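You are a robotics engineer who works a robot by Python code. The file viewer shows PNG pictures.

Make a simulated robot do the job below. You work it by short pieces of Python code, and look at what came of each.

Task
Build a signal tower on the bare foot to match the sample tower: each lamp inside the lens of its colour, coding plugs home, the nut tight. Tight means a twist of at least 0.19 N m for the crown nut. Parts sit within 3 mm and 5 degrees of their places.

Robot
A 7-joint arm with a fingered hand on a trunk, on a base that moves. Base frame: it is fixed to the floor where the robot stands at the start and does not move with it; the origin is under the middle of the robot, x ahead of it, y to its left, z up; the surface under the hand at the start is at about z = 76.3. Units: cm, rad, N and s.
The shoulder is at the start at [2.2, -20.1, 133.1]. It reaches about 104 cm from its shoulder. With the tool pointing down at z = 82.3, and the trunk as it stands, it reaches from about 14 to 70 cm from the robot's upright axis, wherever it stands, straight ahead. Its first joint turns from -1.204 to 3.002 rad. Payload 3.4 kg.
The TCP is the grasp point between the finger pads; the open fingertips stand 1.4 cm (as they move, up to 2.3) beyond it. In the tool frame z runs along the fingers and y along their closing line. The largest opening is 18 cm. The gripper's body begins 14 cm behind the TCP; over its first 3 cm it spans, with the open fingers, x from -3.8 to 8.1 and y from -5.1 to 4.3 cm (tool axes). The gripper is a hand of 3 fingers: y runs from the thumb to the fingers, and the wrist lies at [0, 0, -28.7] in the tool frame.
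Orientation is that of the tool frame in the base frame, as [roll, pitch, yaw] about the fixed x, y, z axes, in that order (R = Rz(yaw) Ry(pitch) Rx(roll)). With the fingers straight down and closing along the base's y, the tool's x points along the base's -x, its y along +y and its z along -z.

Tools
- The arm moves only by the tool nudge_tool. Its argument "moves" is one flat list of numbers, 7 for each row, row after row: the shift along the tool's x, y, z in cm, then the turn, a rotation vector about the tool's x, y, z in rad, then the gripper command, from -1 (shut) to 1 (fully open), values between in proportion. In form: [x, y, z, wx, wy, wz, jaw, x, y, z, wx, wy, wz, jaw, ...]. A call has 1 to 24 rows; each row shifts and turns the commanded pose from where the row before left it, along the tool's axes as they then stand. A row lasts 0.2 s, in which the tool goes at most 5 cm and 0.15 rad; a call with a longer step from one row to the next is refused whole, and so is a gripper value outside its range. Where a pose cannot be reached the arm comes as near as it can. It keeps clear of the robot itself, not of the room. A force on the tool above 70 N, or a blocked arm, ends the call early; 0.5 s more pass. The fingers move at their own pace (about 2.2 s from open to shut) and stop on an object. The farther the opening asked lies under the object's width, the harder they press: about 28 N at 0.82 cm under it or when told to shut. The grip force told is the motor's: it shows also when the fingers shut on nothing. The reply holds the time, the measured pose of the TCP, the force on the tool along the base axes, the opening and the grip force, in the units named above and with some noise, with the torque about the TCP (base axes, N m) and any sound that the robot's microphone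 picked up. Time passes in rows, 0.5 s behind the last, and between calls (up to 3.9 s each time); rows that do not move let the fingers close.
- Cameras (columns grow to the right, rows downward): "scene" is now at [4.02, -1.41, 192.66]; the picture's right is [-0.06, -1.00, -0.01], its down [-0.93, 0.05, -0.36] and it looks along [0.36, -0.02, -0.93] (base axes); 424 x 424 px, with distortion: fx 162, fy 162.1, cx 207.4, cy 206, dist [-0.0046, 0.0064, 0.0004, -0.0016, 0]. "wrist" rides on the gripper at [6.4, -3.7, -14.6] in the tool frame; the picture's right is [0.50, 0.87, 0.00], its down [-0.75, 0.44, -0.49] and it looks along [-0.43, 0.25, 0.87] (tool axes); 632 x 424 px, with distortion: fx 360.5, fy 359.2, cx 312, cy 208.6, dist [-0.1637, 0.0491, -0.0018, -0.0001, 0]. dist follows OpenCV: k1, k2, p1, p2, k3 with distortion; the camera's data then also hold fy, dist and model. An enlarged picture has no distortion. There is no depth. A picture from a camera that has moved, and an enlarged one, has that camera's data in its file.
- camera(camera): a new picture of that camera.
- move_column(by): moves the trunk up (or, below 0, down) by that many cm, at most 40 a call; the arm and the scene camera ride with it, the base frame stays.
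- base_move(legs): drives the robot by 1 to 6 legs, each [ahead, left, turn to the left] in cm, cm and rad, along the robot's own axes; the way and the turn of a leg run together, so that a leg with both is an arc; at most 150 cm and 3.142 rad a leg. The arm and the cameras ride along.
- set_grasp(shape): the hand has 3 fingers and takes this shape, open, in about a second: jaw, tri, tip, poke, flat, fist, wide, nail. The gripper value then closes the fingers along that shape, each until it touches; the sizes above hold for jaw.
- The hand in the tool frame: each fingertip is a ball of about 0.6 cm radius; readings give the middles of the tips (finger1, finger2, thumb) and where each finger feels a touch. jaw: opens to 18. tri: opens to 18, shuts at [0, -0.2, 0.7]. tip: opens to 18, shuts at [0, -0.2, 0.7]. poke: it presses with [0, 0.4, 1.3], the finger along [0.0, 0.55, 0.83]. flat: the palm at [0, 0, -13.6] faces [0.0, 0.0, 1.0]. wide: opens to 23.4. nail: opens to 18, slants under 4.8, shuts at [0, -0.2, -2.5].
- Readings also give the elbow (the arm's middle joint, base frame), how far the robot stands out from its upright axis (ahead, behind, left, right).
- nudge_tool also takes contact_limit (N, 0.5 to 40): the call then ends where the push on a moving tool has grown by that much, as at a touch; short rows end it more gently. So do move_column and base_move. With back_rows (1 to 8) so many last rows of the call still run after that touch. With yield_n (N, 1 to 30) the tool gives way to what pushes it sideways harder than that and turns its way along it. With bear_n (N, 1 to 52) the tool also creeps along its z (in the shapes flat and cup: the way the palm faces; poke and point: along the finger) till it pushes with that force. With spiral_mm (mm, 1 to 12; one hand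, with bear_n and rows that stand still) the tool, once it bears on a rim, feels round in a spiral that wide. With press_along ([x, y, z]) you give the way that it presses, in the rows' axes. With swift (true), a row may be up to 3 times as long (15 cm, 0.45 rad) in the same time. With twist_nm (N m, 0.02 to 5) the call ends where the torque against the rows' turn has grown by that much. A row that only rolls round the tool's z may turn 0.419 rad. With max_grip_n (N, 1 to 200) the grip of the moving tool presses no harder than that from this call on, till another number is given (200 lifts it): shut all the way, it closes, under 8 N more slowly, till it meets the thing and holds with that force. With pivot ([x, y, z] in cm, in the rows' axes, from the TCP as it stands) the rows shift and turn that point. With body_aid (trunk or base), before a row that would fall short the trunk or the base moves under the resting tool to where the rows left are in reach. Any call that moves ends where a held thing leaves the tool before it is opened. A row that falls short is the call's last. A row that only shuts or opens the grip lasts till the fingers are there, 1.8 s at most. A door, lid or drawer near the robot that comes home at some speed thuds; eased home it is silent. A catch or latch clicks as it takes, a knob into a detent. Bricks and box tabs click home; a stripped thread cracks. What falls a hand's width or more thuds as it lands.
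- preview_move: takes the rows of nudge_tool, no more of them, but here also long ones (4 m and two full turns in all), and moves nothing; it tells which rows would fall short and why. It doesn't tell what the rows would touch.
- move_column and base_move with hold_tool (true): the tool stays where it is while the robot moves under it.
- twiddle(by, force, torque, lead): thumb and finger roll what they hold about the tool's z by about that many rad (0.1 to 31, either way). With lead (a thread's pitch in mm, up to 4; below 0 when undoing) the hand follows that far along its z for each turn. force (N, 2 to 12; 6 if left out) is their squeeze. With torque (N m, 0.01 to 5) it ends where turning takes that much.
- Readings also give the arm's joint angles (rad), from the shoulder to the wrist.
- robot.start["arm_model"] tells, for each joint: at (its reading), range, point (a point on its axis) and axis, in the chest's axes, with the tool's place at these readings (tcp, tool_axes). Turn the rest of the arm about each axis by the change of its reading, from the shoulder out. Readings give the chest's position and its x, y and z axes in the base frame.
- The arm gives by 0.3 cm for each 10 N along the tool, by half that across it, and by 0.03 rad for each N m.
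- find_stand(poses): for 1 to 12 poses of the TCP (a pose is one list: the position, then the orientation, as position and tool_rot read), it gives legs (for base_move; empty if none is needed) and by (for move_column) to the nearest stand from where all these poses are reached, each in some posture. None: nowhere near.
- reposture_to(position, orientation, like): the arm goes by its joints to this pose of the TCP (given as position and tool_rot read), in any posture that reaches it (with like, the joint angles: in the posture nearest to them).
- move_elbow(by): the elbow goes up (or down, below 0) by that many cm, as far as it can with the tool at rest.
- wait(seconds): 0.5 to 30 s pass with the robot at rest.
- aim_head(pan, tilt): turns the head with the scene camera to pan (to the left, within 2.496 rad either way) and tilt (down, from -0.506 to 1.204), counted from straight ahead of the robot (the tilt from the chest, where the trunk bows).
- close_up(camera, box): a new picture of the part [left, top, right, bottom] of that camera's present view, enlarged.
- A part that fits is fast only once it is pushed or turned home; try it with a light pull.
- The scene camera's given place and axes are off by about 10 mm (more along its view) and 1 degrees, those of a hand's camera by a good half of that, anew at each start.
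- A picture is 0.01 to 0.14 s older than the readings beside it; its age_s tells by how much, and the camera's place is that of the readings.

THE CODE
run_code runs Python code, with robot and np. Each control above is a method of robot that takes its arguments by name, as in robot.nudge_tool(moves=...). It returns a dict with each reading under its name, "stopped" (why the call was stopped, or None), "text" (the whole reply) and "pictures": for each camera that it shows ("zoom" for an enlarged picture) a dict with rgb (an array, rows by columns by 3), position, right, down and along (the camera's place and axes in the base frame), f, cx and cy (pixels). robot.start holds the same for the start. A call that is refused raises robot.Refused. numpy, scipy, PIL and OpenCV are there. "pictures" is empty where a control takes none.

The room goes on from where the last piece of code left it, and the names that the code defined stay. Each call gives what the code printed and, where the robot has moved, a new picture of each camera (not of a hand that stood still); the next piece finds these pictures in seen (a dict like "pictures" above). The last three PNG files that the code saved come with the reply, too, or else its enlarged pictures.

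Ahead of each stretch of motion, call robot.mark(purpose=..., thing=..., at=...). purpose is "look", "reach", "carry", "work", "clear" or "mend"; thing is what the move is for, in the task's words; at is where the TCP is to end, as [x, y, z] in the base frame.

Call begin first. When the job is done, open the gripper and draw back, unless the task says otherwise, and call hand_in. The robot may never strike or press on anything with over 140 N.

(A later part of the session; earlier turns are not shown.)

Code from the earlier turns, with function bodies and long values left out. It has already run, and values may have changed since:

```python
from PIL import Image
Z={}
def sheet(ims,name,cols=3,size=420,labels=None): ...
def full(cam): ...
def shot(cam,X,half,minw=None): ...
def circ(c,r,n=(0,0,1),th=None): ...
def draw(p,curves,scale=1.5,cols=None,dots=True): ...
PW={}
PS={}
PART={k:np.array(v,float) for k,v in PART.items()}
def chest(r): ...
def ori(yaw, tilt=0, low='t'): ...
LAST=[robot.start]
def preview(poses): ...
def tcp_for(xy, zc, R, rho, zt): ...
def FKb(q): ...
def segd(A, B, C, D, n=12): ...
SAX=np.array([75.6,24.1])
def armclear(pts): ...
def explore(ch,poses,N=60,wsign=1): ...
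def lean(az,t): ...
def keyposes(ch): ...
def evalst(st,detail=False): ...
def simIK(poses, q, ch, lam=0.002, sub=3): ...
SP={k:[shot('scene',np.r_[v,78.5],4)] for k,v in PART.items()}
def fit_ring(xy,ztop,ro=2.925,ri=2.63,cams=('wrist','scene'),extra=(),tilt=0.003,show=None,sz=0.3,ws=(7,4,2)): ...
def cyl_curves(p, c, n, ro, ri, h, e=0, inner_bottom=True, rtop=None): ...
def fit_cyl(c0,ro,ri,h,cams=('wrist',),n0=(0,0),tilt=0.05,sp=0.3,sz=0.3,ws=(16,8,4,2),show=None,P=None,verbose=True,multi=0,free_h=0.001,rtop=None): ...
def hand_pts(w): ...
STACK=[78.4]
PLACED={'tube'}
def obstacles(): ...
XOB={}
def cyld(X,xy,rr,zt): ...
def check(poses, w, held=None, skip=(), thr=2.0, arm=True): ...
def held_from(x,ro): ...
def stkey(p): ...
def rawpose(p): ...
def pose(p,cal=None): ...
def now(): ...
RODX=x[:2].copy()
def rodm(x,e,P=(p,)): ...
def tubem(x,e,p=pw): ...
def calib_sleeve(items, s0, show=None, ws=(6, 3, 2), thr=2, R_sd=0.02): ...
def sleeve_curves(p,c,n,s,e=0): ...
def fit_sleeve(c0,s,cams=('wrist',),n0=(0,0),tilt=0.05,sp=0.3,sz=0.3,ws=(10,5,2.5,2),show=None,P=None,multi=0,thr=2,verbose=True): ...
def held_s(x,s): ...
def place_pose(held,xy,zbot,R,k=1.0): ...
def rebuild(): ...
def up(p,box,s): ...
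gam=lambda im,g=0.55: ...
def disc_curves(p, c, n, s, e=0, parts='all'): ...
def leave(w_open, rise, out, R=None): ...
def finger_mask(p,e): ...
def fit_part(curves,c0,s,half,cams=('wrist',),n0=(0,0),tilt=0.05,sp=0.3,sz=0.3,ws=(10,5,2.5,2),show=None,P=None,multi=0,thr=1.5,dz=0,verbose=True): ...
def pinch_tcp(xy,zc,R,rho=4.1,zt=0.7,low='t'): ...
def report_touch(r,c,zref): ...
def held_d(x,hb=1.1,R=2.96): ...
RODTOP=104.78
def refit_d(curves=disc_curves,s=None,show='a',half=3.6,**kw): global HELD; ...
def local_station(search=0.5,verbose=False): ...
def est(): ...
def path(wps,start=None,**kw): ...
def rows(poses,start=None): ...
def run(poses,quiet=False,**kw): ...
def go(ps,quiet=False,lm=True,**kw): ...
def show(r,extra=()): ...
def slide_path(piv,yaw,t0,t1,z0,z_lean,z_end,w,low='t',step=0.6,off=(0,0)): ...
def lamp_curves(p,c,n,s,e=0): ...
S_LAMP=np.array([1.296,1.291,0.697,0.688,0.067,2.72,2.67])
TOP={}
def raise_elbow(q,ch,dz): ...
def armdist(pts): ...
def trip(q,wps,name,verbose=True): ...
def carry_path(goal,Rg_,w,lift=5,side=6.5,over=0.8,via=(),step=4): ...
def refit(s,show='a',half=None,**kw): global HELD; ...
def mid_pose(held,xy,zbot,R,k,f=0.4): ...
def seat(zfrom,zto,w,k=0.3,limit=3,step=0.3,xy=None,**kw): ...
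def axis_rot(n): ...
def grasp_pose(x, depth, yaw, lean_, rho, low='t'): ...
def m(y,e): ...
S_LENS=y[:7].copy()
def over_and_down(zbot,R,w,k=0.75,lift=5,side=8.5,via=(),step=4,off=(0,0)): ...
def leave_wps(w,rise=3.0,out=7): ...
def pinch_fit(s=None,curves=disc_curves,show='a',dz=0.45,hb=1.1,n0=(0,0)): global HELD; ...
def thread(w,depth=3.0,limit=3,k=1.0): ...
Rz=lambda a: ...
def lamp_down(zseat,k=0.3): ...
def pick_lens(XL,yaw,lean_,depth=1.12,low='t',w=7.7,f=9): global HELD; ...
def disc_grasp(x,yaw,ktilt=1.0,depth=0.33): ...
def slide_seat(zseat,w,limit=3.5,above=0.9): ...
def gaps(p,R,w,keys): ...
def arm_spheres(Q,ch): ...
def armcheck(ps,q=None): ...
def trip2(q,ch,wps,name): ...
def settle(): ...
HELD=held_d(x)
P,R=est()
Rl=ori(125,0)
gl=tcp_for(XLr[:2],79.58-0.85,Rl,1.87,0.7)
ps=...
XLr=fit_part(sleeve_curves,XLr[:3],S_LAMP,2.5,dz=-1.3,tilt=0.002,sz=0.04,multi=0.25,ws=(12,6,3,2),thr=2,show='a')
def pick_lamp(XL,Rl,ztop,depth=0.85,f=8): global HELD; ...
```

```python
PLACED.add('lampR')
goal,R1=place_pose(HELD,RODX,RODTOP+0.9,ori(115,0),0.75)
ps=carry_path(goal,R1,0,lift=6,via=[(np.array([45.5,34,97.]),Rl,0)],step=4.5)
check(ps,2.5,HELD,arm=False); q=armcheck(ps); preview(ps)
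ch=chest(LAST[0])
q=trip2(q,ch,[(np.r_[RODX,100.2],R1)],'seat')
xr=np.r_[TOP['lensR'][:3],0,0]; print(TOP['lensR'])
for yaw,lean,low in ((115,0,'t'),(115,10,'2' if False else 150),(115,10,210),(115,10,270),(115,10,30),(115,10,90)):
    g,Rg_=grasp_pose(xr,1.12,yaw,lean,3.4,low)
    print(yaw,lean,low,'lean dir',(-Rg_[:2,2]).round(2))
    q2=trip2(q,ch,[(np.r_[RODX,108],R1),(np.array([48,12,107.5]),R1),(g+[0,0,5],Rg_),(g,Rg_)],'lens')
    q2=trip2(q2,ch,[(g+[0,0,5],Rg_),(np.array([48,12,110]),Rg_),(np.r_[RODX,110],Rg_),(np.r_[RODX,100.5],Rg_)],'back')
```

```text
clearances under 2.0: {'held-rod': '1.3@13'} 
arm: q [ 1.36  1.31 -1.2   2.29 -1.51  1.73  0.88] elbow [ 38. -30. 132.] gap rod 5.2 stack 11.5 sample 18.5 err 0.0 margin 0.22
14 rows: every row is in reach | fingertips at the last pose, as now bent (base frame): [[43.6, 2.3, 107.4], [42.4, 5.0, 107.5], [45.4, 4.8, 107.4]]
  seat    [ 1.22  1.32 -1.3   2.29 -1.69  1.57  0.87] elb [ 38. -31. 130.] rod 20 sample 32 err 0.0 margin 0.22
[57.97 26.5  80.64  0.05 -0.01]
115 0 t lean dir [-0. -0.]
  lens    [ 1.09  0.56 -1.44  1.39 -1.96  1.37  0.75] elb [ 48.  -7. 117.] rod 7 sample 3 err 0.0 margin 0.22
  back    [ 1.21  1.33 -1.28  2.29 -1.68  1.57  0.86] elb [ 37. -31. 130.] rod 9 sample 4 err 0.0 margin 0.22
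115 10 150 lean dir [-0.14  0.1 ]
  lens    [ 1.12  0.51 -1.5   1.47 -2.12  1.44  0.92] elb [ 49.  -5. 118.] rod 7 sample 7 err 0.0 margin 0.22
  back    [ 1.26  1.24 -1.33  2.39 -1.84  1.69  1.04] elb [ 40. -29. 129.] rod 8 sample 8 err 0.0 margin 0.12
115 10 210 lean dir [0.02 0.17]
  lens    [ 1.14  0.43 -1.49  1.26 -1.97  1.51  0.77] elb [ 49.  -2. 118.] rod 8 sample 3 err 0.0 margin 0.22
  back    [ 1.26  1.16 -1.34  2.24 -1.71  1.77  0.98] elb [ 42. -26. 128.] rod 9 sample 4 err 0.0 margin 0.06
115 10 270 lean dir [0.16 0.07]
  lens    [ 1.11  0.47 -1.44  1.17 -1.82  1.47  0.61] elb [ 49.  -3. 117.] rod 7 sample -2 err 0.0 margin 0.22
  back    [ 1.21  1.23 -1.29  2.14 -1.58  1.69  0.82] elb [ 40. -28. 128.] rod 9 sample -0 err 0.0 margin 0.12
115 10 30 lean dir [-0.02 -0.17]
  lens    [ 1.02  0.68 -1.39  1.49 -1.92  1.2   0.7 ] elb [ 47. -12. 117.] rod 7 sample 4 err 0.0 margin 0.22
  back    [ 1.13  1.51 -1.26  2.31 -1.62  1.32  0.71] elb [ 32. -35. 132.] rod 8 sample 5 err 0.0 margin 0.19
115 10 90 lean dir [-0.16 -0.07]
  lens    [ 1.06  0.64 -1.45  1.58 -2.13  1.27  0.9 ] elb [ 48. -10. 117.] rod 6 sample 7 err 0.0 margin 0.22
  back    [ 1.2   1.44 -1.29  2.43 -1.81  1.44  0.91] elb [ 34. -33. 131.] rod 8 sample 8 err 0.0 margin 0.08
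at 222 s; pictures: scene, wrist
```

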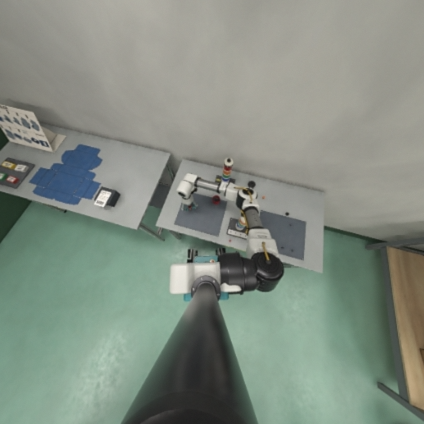

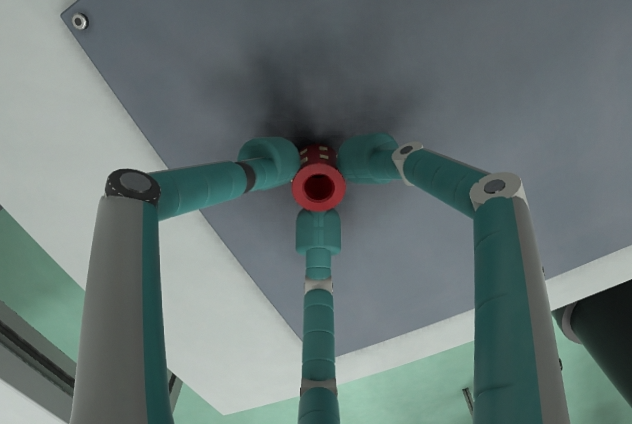

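```python
robot.mark(purpose='carry',thing='red lamp',at=[float(RODX[0]),float(RODX[1]),100.1])
r=go(ps,max_grip_n=8)
x=refit(S_LAMP)
```

```text
t 225.4 | F [0.6, -0.4, -0.3] | grip 2.38/8.2N | tips [[1.41, 0.91, 0.78], [-1.45, 0.89, 0.6], [0.04, -1.66, 0.72]] | q [1.407, 1.281, -1.232, 2.293, -1.503, 1.74, 0.913] | touch [[1.15, 0.62, 0.71], [-1.13, 0.71, 0.74], [-0.03, -1.36, 0.73]]
   at [ 43.75   4.01 108.05] miss [ 0.13 -0.21 -0.27] mrad [ 6.3 -4.4  7.1] marks 10 elbow [39.24, -29.91, 131.11]
   part at [43.746, 3.975, 108.175] tilt deg [-0.36 -0.32] score 121 / 208
   bottom centre [43.763, 3.99, 105.425] off the rod [0.152, -0.195] in tool [0.   0.   2.62] [ 0.01  0.   -1.  ] lean 0.5
at 225 s; pictures: scene, wrist, a.png
```

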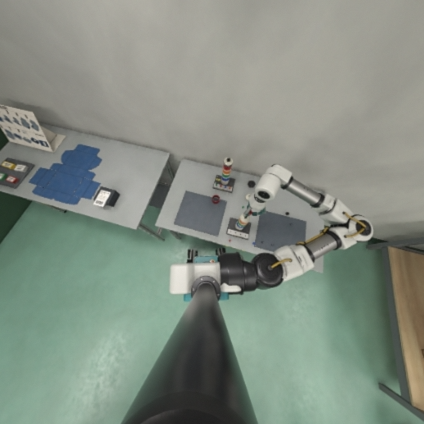

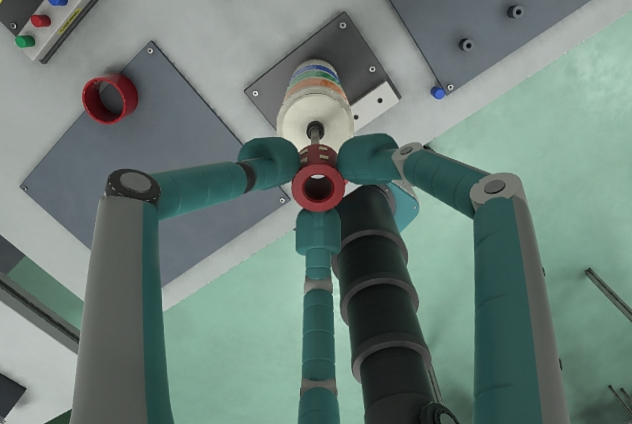

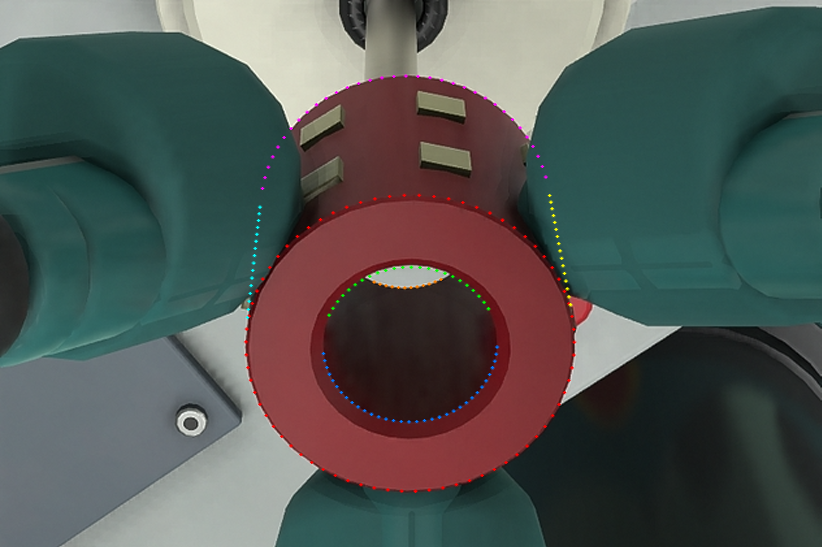

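```python
x=lamp_down(97.5)
```

```text
clearances under 2.0: {'rod': '0.9@4'} 
t 226.9 | F [0.6, -0.9, -0.6] | grip 2.38/8.6N | tips [[1.41, 0.91, 0.78], [-1.45, 0.89, 0.6], [0.04, -1.66, 0.72]] | q [1.292, 1.29, -1.318, 2.302, -1.656, 1.613, 0.904] | touch [[1.13, 0.54, 0.68], [-1.04, 0.69, 0.76], [0.01, -1.33, 0.71]]
   at [ 43.68   4.15 101.79] miss [ 0.07 -0.06  0.06] mrad [ 0.3 -0.8  0.5] marks 7 elbow [38.43, -30.61, 129.94]
   part at [43.681, 4.114, 101.926] tilt deg [-0.28 -0.25] score 120 / 208
   bottom centre [43.694, 4.126, 99.176] off the rod [0.083, -0.059] in tool [0.01 0.   2.61] [ 0.01  0.   -1.  ] lean 0.6
at 227 s; pictures: scene, wrist, a.png
```

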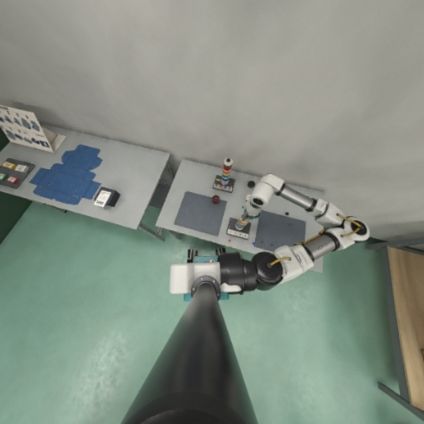

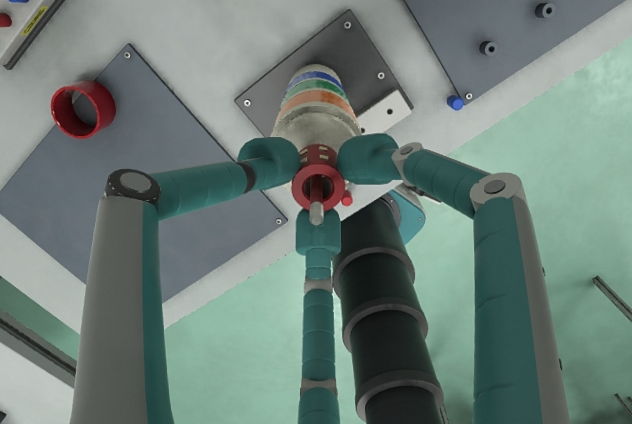

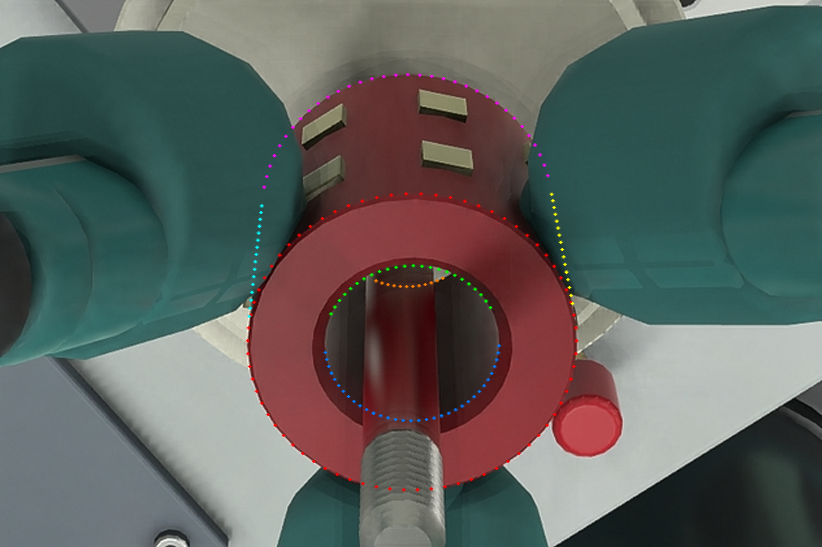

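```python
r=seat(98.8,97.15,0,limit=3.5,xy=RODX+[0,0.02])
print(r['text'][:600])
x=refit(S_LAMP)
```

```text
STOP stopped in row 7: the force on the tool changed by as much as was aske | t 229.1 | F [-0.7, 0.8, 2.2] | grip 2.43/7.5N | tips [[1.41, 0.91, 0.78], [-1.45, 0.89, 0.6], [0.0, -1.7, 0.72]] | q [1.258, 1.286, -1.333, 2.292, -1.688, 1.585, 0.899] | touch [[1.09, 0.71, 0.73], [-1.08, 0.71, 0.64], [-0.09, -1.25, 0.67]] | heard snap
   at [ 43.58   4.2  100.13] miss [-0.02 -0.03 -0.  ] mrad [0.4 7.1 0.4] marks 7 elbow [38.68, -30.08, 129.44]
clock: 229.1
position: [43.66, 4.35, 100.1]
tool_rot: [3.137, -0.005, -1.129]
contact_force: [-0.7, 0.8, 2.2]
torque: [0.03, 0.04, 0.01]
grip_width: 2.43
grip_force: 7.5
shape: jaw
fingertips: [[1.41, 0.91, 0.78], [-1.45, 0.89, 0.6], [0.0, -1.7, 0.72]]
touch: [[1.09, 0.71, 0.73], [-1.08, 0.71, 0.64], [-0.09, -1.25, 0.67]]
joint angles: [1.258, 1.286, -1.333, 2.292, -1.688, 1.585, 0.899]
elbow: [38.68, -30.08, 129.44]
joints allow a turn about the tool's z of: [2.094, -3.84]
trunk travel left (down, up): [-43.5, 10.7]
robot x, y, heading: [4.88, 17.14, 0.345]
stands out: [42.6, 28.3, 26.5, 64.2
   part at [43.579, 4.207, 100.275] tilt deg [ 0.86 -0.33] score 115 / 208
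   bottom centre [43.538, 4.223, 97.526] off the rod [-0.074, 0.038] in tool [-0.05  0.02  2.6 ] [ 0.02 -0.01 -1.  ] lean 1.0
at 229 s; pictures: scene, wrist, a.png
```

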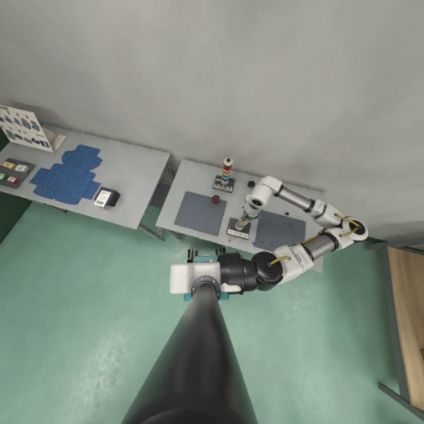

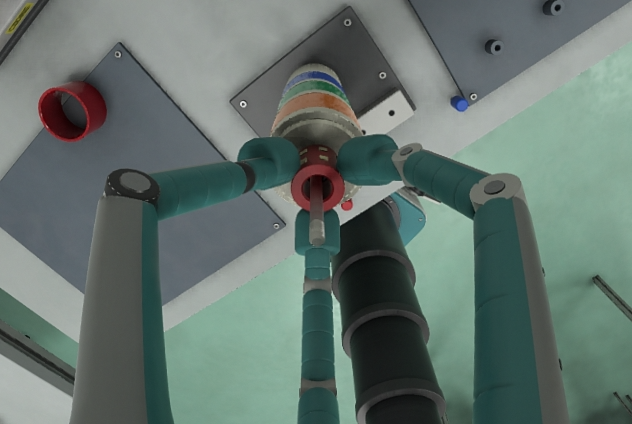

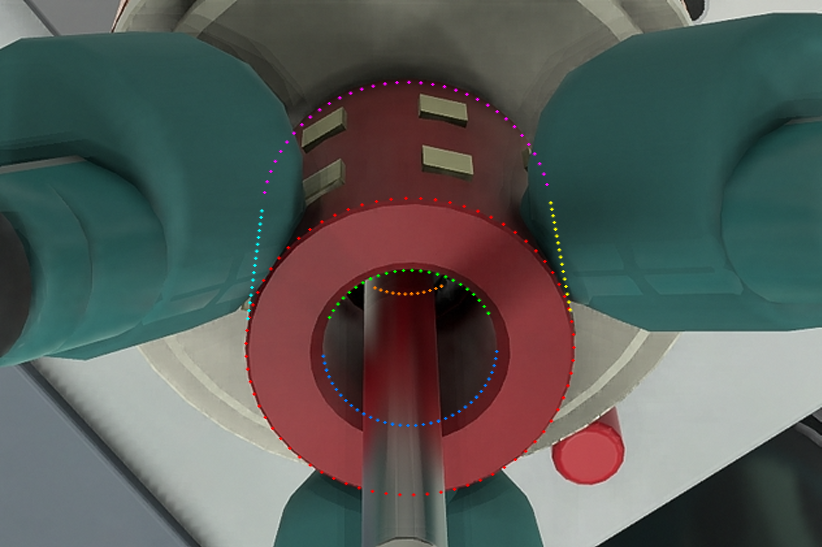

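```python
P,R=est()
robot.mark(purpose='clear',thing='red lamp',at=[float(P[0]),float(P[1]),108.0])
r=run([(P,R,4.6)])
local_station()
XOB['lamp']=(RODX,1.3,100.3)
xr=fit_part(sleeve_curves,TOP['lensR'][:3],S_LENS,4,dz=-1.8,n0=TOP['lensR'][3:5],tilt=0.08,sz=0.1,multi=0.25,ws=(12,6,3,2),thr=2,show='a')
g,Rg_=grasp_pose(xr,1.12,115,8,3.4,120)
ps=path([(P+[0,0,8.2],R,7.7),(np.array([48.5,12,107.5]),R,7.7),(g+[0,0,9],Rg_,7.7),(g+[0,0,4.6],Rg_,7.7)],step=4.5,blend=2.0)
check(ps,7.7,arm=False,skip=('stack',)); q=armcheck(ps); preview(ps); armcheck(ps+[(g,Rg_,7.7)])
print(XOB)
```

```text
t 230.3 | F [-0.3, -0.2, 0.2] | grip 4.72/0.1N | tips [[2.47, 1.36, 0.68], [-2.53, 1.42, 0.75], [-0.06, -2.83, 0.72]] | q [1.257, 1.288, -1.335, 2.292, -1.688, 1.585, 0.899] | mean force [0.15, 0.27, 0.91]
   part at [57.862, 26.626, 80.435] tilt deg [0.06 0.35] score 209 / 220
clearances under 2.0: {} 
arm: q [ 1.17  0.58 -1.48  1.57 -2.05  1.43  0.93] elbow [ 49.  -8. 120.] gap rod 9.4 stack 14.8 sample 8.4 err 0.0 margin 0.22
12 rows: every row is in reach | fingertips at the last pose, as now bent (base frame): [[57.8, 23.7, 83.9], [55.7, 28.2, 83.5], [60.6, 27.8, 84.2]]
arm: q [ 1.11  0.56 -1.5   1.5  -2.1   1.35  0.91] elbow [ 49.  -7. 118.] gap rod 6.8 stack 11.9 sample 6.5 err 0.0 margin 0.22
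{'post0': (array([ 38.08, -35.01]), 0.7, 78.3), 'post1': (array([ 37.8 , -28.02]), 0.7, 78.3), 'post2': (array([ 37.52, -21.03]), 0.7, 78.3), 'post3': (array([ 37.25, -14.05]), 0.7, 78.3), 'post4': (array([ 56.24, -31.31]), 0.8, 78.3), 'block0': (array([37.12, 10.68]), 1.55, 79.05), 'block1': (array([37.17,  9.46]), 1.55, 79.05), 'block2': (array([37.22,  8.25]), 1.55, 79.05), 'block3': (array([37.27,  7.03]), 1.55, 79.05), 'block4': (array([37.32,  5.81]), 1.55, 79.05), 'block5': (array([37.37,  4.6 ]), 1.55, 79.05), 'block6': (array([37.41,  3.38]), 1.55, 79.05), 'block7': (array([37.46,  2.17]), 1.55, 79.05), 'block8': (array([37.51,  0.95]), 1.55, 79.05), 'block9': (array([37.56, -0.26]), 1.55, 79.05), 'block10': (array([37.61, -1.48]), 1.55, 79.05), 'block11': (array([37.66, -2.69]), 1.55, 79.05), 'lamp': (array([43.61,  4.18]), 1.3, 100.3)}
at 230 s; pictures: scene, wrist, a.png
```

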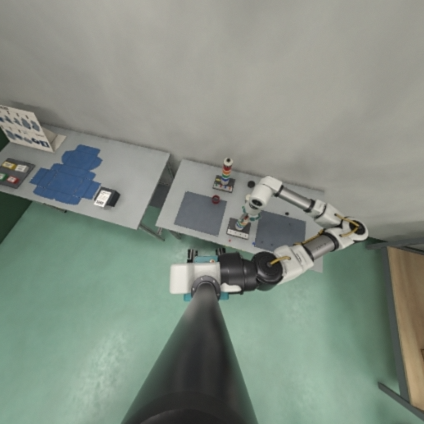

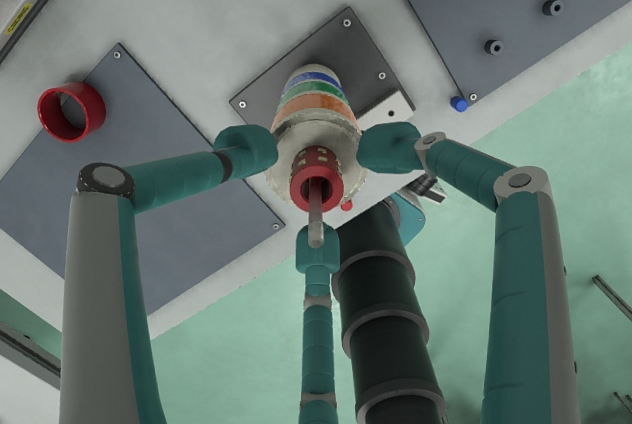

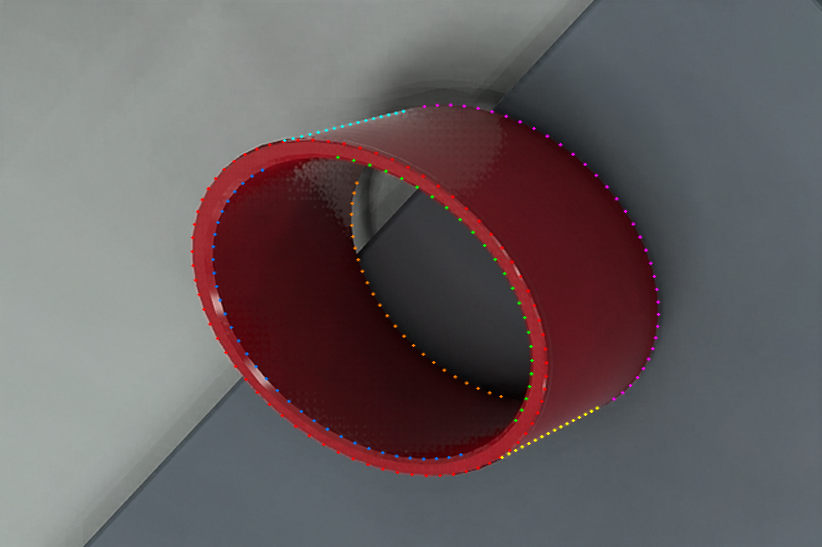

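```python
robot.mark(purpose='reach',thing='red lens',at=[float(v) for v in g])
r=go(ps)
XL=fit_part(sleeve_curves,xr[:3],S_LENS,4,dz=-1.8,tilt=0.05,multi=0.25,ws=(12,6,3,2),thr=2,show='a')
```

```text
t 233.2 | F [-0.2, -0.5, 0.4] | grip 7.66/0.1N | tips [[3.79, 2.32, 0.75], [-3.77, 2.2, 0.67], [-0.02, -4.39, 0.72]] | q [1.175, 0.569, -1.482, 1.566, -2.056, 1.433, 0.937]
   at [57.91 26.7  84.5 ] miss [ 0.15  0.06 -0.09] mrad [-2.7  0.1 -1.9] marks 4 elbow [49.53, -6.96, 119.86]
   part at [57.809, 26.587, 80.4] tilt deg [-0.25  0.05] score 175 / 226
at 233 s; pictures: scene, wrist, a.png
```

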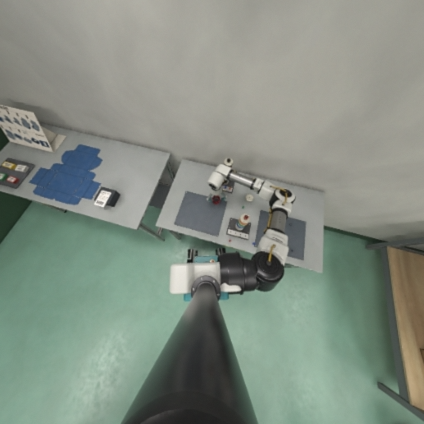

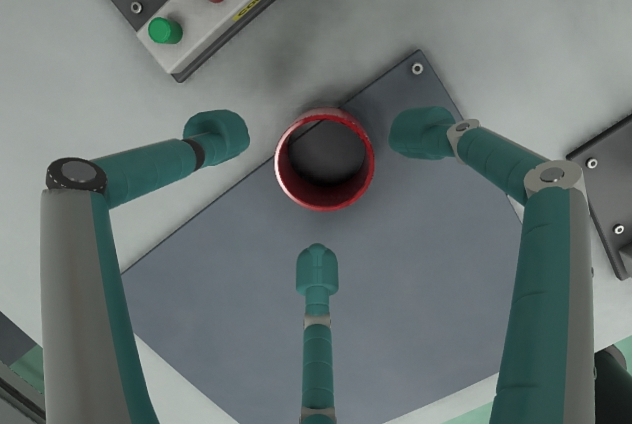

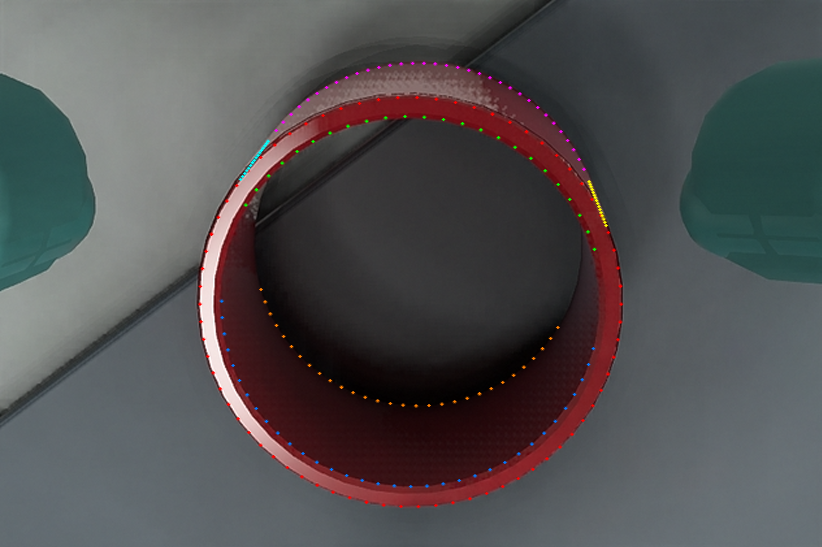

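```python
xo=pick_lens(XL,115,8,low=120)
PLACED.add('lensR')
Pn,Rn=est()
ps=over_and_down(98.2,Rn,0,lift=7)
check(ps,5.7,HELD,arm=False); armcheck(ps); preview(ps)
```

```text
clearances under 2.0: {'lensR': '0.7@2'} 
arm: q [ 1.11  0.57 -1.5   1.52 -2.1   1.35  0.92] elbow [ 49.  -7. 118.] gap rod 6.9 stack 12.1 sample 6.6 err 0.0 margin 0.61
t 235.2 | F [0.3, 0.2, -0.4] | grip 5.52/9.7N | tips [[2.92, 1.63, 0.8], [-2.91, 1.72, 0.64], [0.02, -3.36, 0.73]] | q [1.114, 0.56, -1.503, 1.524, -2.108, 1.354, 0.934] | touch [[2.49, 1.59, 0.64], [-2.41, 1.52, 0.7], [0.02, -2.89, 0.59]]
   at [57.6  26.49 80.11] miss [-0.15 -0.09 -0.02] mrad [ 3.6  1.4 -1.3] marks 1 elbow [48.78, -7.03, 117.85]
   part at [57.64, 26.477, 80.522] tilt deg [-1.54  0.04] score 148 / 226
   fingertips radius [3.34 3.31 3.4 ] height [2.57 2.32 3.06]
   touch radius [2.94 2.78 2.91] height [2.7  2.32 3.14]
(array([-0.16,  0.3 ,  3.34]), array([ 0.06, -0.1 , -0.99])) lean 6.614852581618855
clearances under 2.0: {'held-rod': '1.9@11', 'held-stack': '0.7@14', 'lamp': '1.5@14', 'held-lamp': '1.6@14'} 
arm: q [ 1.29  1.33 -1.33  2.4  -1.77  1.58  0.97] elbow [ 37. -31. 130.] gap rod 8.1 stack 13.4 sample 7.4 err 0.0 margin 0.12
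15 rows: every row is in reach | fingertips at the last pose, as now bent (base frame): [[43.3, 0.9, 100.9], [40.9, 6.1, 100.5], [46.6, 5.6, 101.2]]
at 235 s; pictures: scene, wrist, a.png
```

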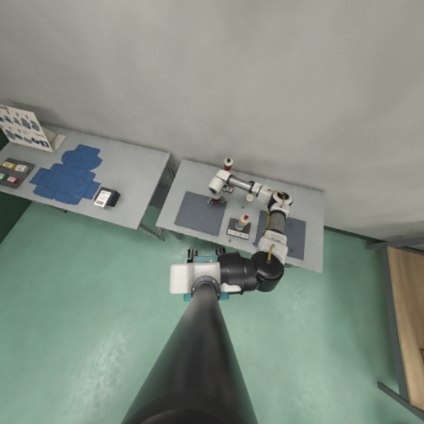

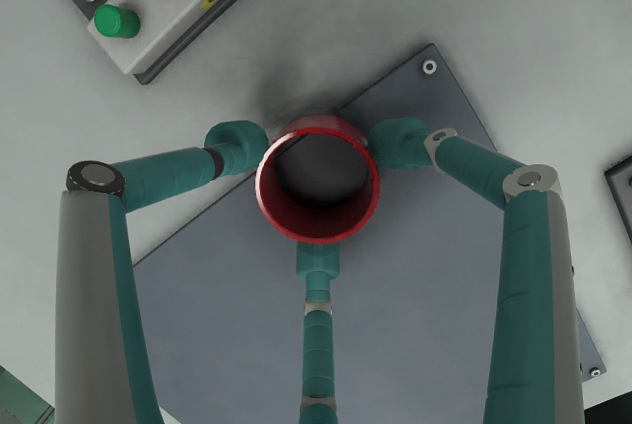

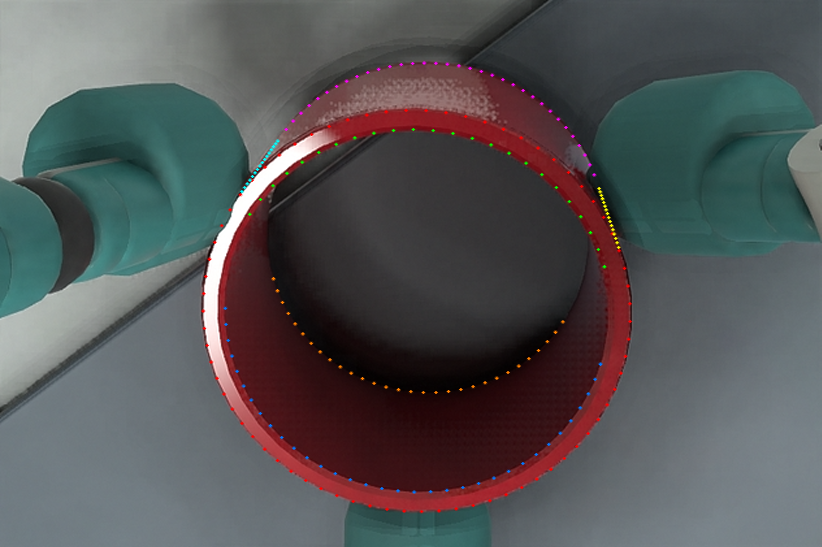

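```python
robot.mark(purpose='carry',thing='red lens',at=[float(v) for v in ps[-1][0]-[0,0,1.2]])
r=go(ps,max_grip_n=9)
x=refit(S_LENS)
```

```text
t 238.7 | F [-0.6, 0.7, -0.9] | grip 5.52/8.5N | tips [[2.77, 1.73, 0.65], [-2.91, 1.72, 0.64], [0.0, -3.32, 0.63]] | q [1.244, 1.292, -1.278, 2.4, -1.778, 1.616, 0.998] | touch [[2.46, 1.49, 0.67], [-2.58, 1.46, 0.71], [-0.02, -2.9, 0.55]]
   at [ 43.53   4.11 101.58] miss [-0.01 -0.08  0.03] mrad [-0.8  0.6 -0.4] marks 7 elbow [38.32, -30.42, 129.79]
   part at [43.592, 4.095, 102.066] tilt deg [-0.88 -0.03] score 143 / 226
   bottom centre [43.65, 4.098, 98.293] off the rod [0.039, -0.087] in tool [-0.13  0.25  3.28] [ 0.05 -0.09 -0.99] lean 6.1
at 239 s; pictures: scene, wrist, a.png
```

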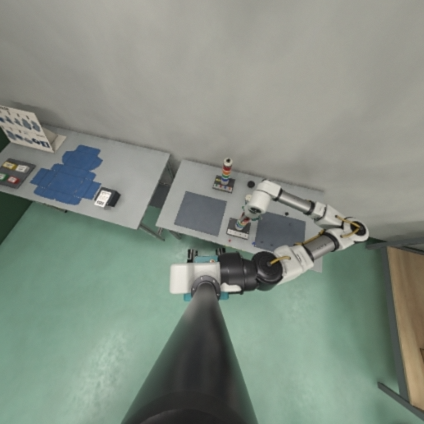

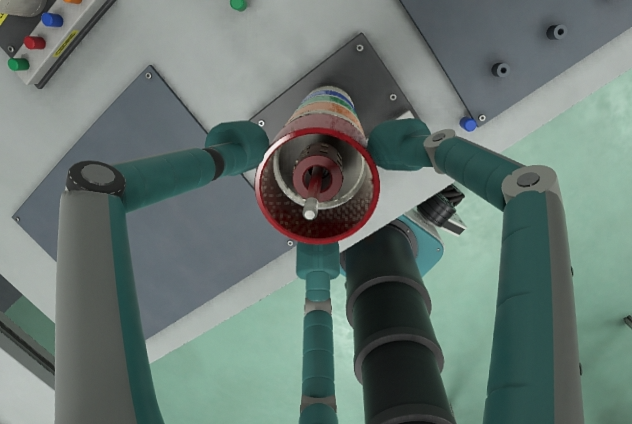

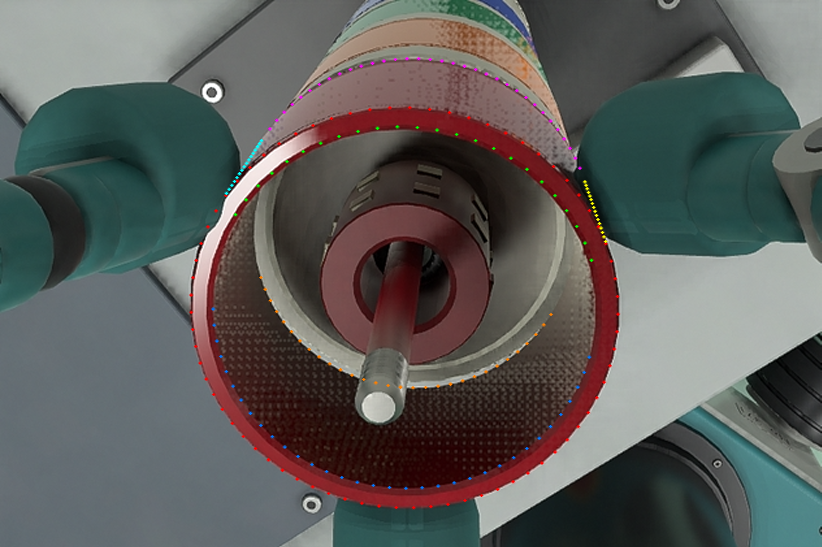

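```python
r=seat(97.75,96.65,0,k=0.7,limit=4,xy=RODX+[0,0.02])
x=refit(S_LENS)
```

```text
STOP stopped in row 6: the force on the tool changed by as much as was aske | t 240.7 | F [-0.2, 0.3, 1.4] | grip 5.55/9.1N | tips [[2.77, 1.73, 0.65], [-2.82, 1.66, 0.76], [0.05, -3.29, 0.74]] | q [1.218, 1.286, -1.292, 2.389, -1.805, 1.597, 0.995] | touch [[2.47, 1.51, 0.74], [-2.53, 1.55, 0.66], [-0.02, -2.99, 0.59]]
   at [ 43.52   4.24 100.35] miss [-0.01  0.02 -0.  ] mrad [-1.2 -2.2  0. ] marks 5 elbow [38.39, -30.48, 129.4]
   part at [43.598, 4.229, 100.835] tilt deg [-0.98  0.09] score 140 / 226
   bottom centre [43.662, 4.222, 97.062] off the rod [0.051, 0.038] in tool [-0.11  0.2   3.28] [ 0.05 -0.08 -1.  ] lean 5.5
at 241 s; pictures: scene, wrist, a.png
```

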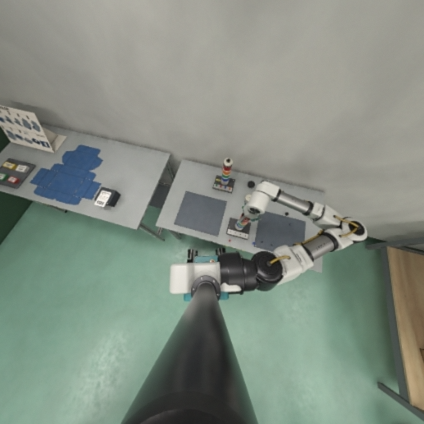

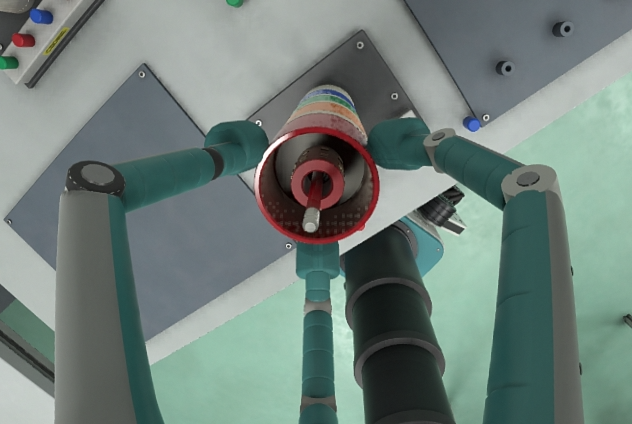

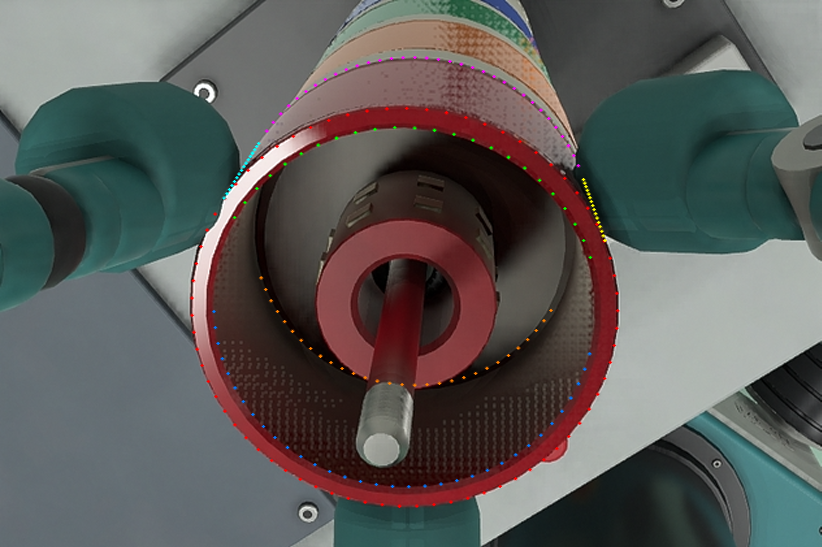

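```python
P,R=est()
robot.mark(purpose='clear',thing='red lens',at=[float(P[0]),float(P[1]),108.0])
r=run([(P,R,7.7)])
local_station()
x=fit_part(sleeve_curves,np.r_[RODX,100.8],S_LENS,4,dz=-1.8,tilt=0.05,multi=0.1,ws=(8,4,2.5,2),thr=2,show=None)
STACK[0]=100.85; XOB.pop('lamp',None)
print(PW.keys(), PS.keys(), SP.keys() if hasattr(SP,'keys') else type(SP), Z.keys() if hasattr(Z,'keys') else type(Z))
print(PART)
```

```text
t 241.8 | F [0.4, -0.1, -0.1] | grip 7.57/0.0N | tips [[3.85, 2.12, 0.7], [-3.88, 2.2, 0.71], [-0.01, -4.44, 0.71]] | q [1.218, 1.288, -1.292, 2.389, -1.805, 1.597, 0.995] | mean force [-0.08, 0.01, 1.1]
   part at [43.57, 4.228, 100.828] tilt deg [-1.03  0.11] score 162 / 226
dict_keys(['tube', 'lens', 'disc', 'lamp', 'foot', 'buzz', 'cap', 'nut', 'plug']) dict_keys(['tube', 'lens', 'disc', 'lamp', 'foot', 'buzz', 'cap', 'nut', 'plug']) dict_keys(['tube', 'discA', 'discB', 'discC', 'discD', 'lampO', 'lensB', 'buzz', 'cap', 'nut', 'plugB', 'plugG', 'plugO', 'lampB', 'lampR', 'lampG', 'lensG', 'lensR', 'lensO', 'plugR']) dict_keys(['s1', 's2', 's3', 'w1', 'w2', 'w3', 'w4', 'w5', 's4', 'f1', 'f2', 'f3', 'hand', 'discB_w', 'discB_s', 'foot_s', 'rodtop_s', 'rodtop_w', 'rodtip1', 'foot_w5', 'tube_held'])
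{'tube': array([ 55.37, -10.06]), 'discA': array([ 64.28, -46.4 ]), 'discB': array([ 57.9 , -36.03]), 'discC': array([ 44.95, -30.53]), 'discD': array([ 32.63, -34.83]), 'lampO': array([42.76, -2.98]), 'lensB': array([59.6 , 14.79]), 'buzz': array([79.53,  3.08]), 'cap': array([68.13,  2.04]), 'nut': array([ 63.7 , -27.64]), 'plugB': array([34.38, -7.89]), 'plugG': array([58.31,  5.14]), 'plugO': array([70.95, -7.96]), 'lampB': array([51.76, 54.63]), 'lampR': array([45.77, 43.68]), 'lampG': array([40.69, 36.  ]), 'lensG': array([36.95, 52.65]), 'lensR': array([57.97, 26.5 ]), 'lensO': array([76.34, 40.45]), 'plugR': array([31.17,  8.23])}
at 242 s; pictures: scene, wrist, 1960_zoom.png, 1961_zoom.png, 1962_zoom.png
```

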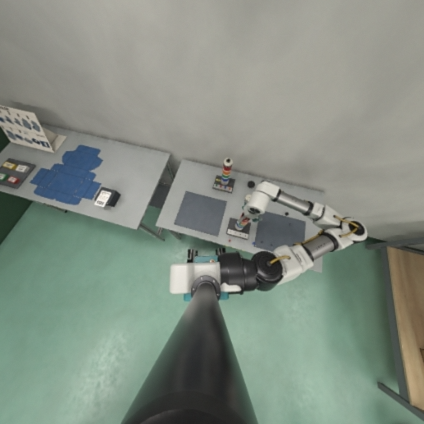

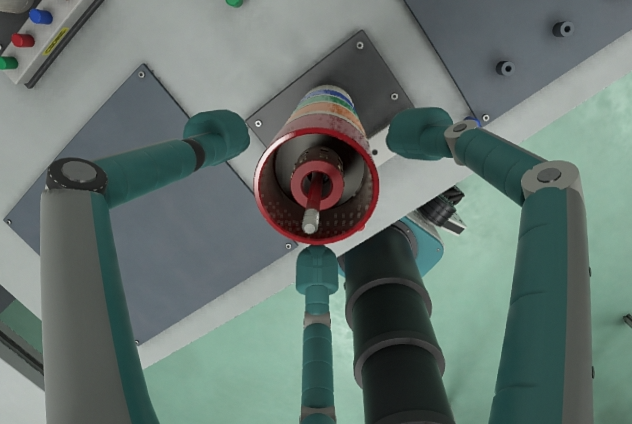

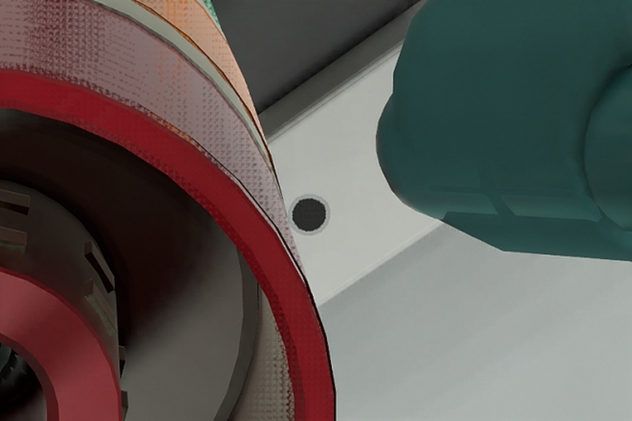

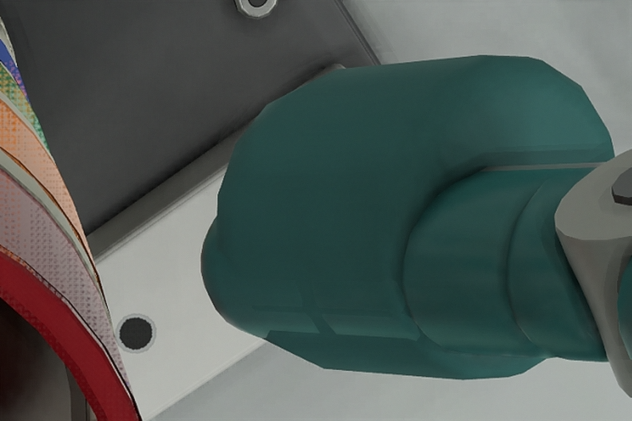

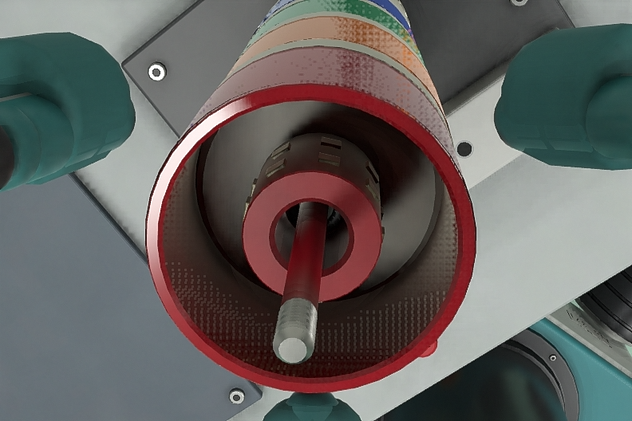

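```python
full('scene')
ims=[PW[k]['rgb'] for k in ('buzz','cap','nut','plug')]
sheet(ims,'a',cols=2,size=600)
ims=[shot('scene',[79.5,3.1,78],4.5,minw=30),shot('scene',[68.1,2,77],4.5,minw=30),shot('scene',np.r_[SAX,101],7,minw=30),shot('scene',np.r_[RODX,92],14,minw=30)]
sheet([p['rgb'] for p in ims],'b',cols=2,size=500)
sheet([Z[k]['rgb'] for k in ('w1','w2','w3','w4','w5')],'c',cols=3,size=500)
```

```text
at 242 s; pictures: a.png, b.png, c.png
```

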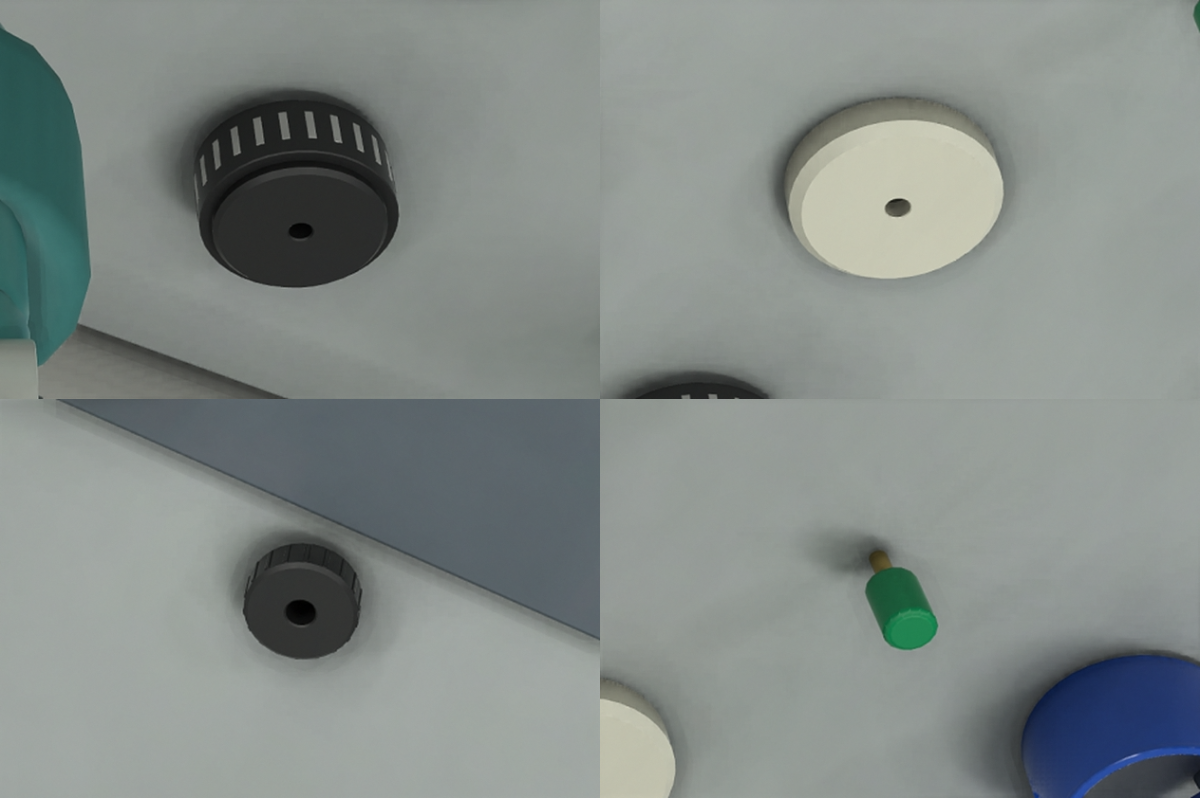

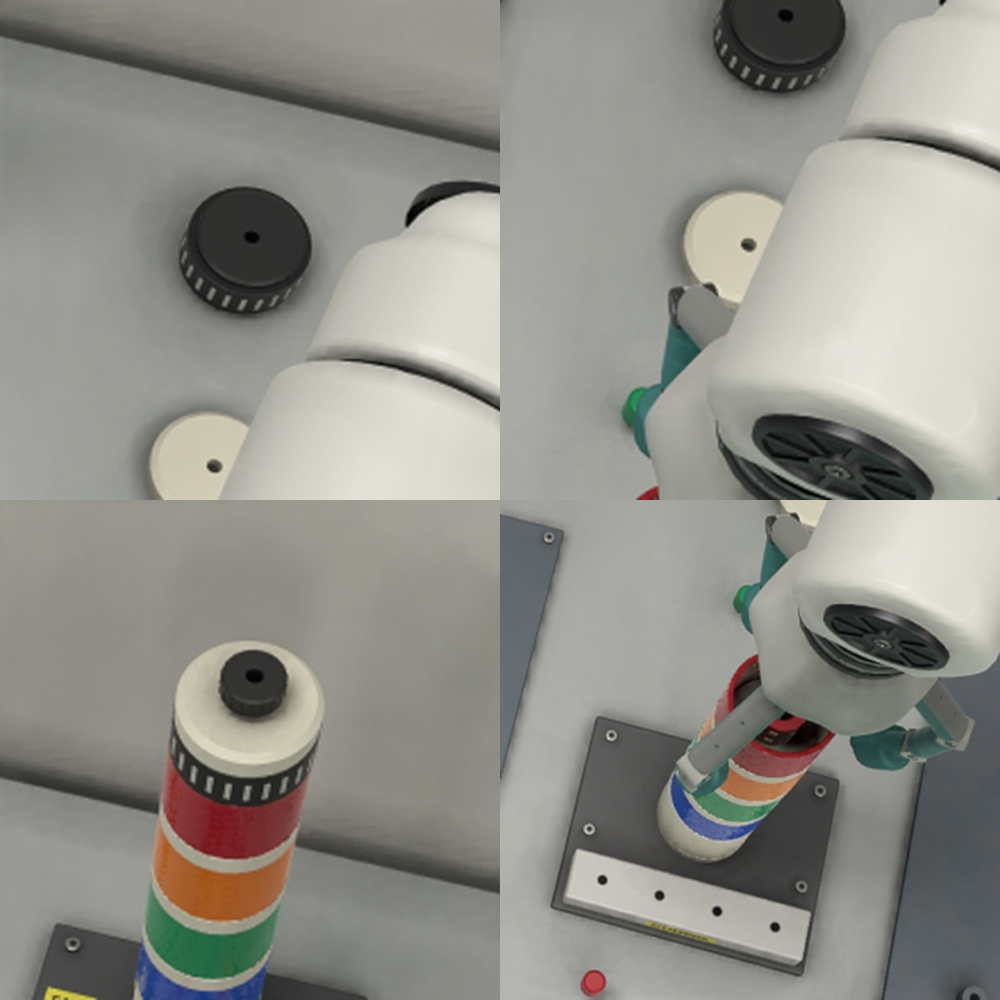

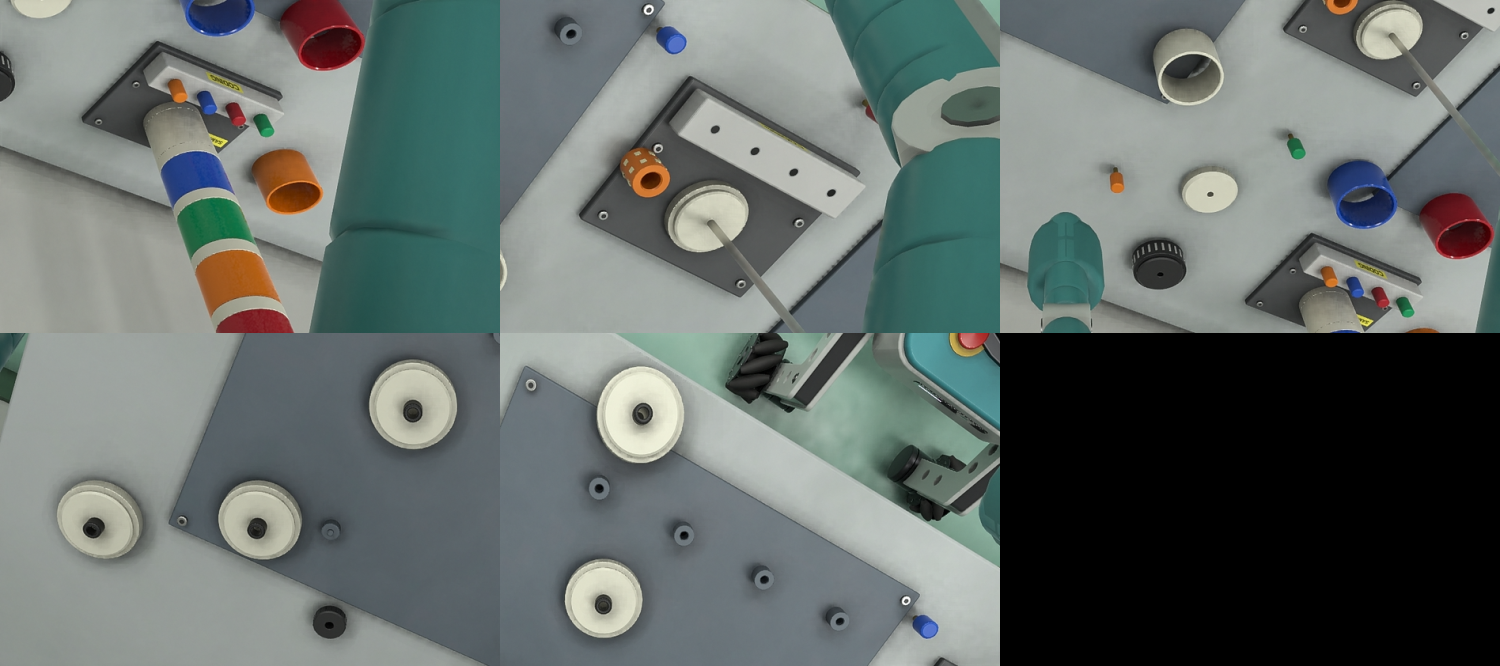

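```python
pb=PW['buzz']; pb2=shot('scene',[79.5,3.1,78],4.5,minw=30)
def show_rings(p,xy,rings,name=None,scale=1.5):
    return draw(p,[circ(np.r_[xy,z],r) for r,z in rings],scale,dots=False)
im1=show_rings(pb,PART['buzz'],[(2.96,76.3),(2.96,78.3),(2.5,78.75),(0.35,78.75)])
im2=show_rings(pb2,PART['buzz'],[(2.96,76.3),(2.96,78.3),(2.5,78.75),(0.35,78.75)])
Image.fromarray(np.hstack([im1[:630],im2[:630]])).save('a.png')
ps_=shot('scene',np.r_[SAX,102],5,minw=24)
Image.fromarray(show_rings(ps_,SAX,[(2.96,96.0),(2.96,97.0),(2.96,100.8),(2.96,102.8),(2.96,103.8),(1.3,105)],scale=2)).save('b.png')
```

```text
at 242 s; pictures: a.png, b.png
```

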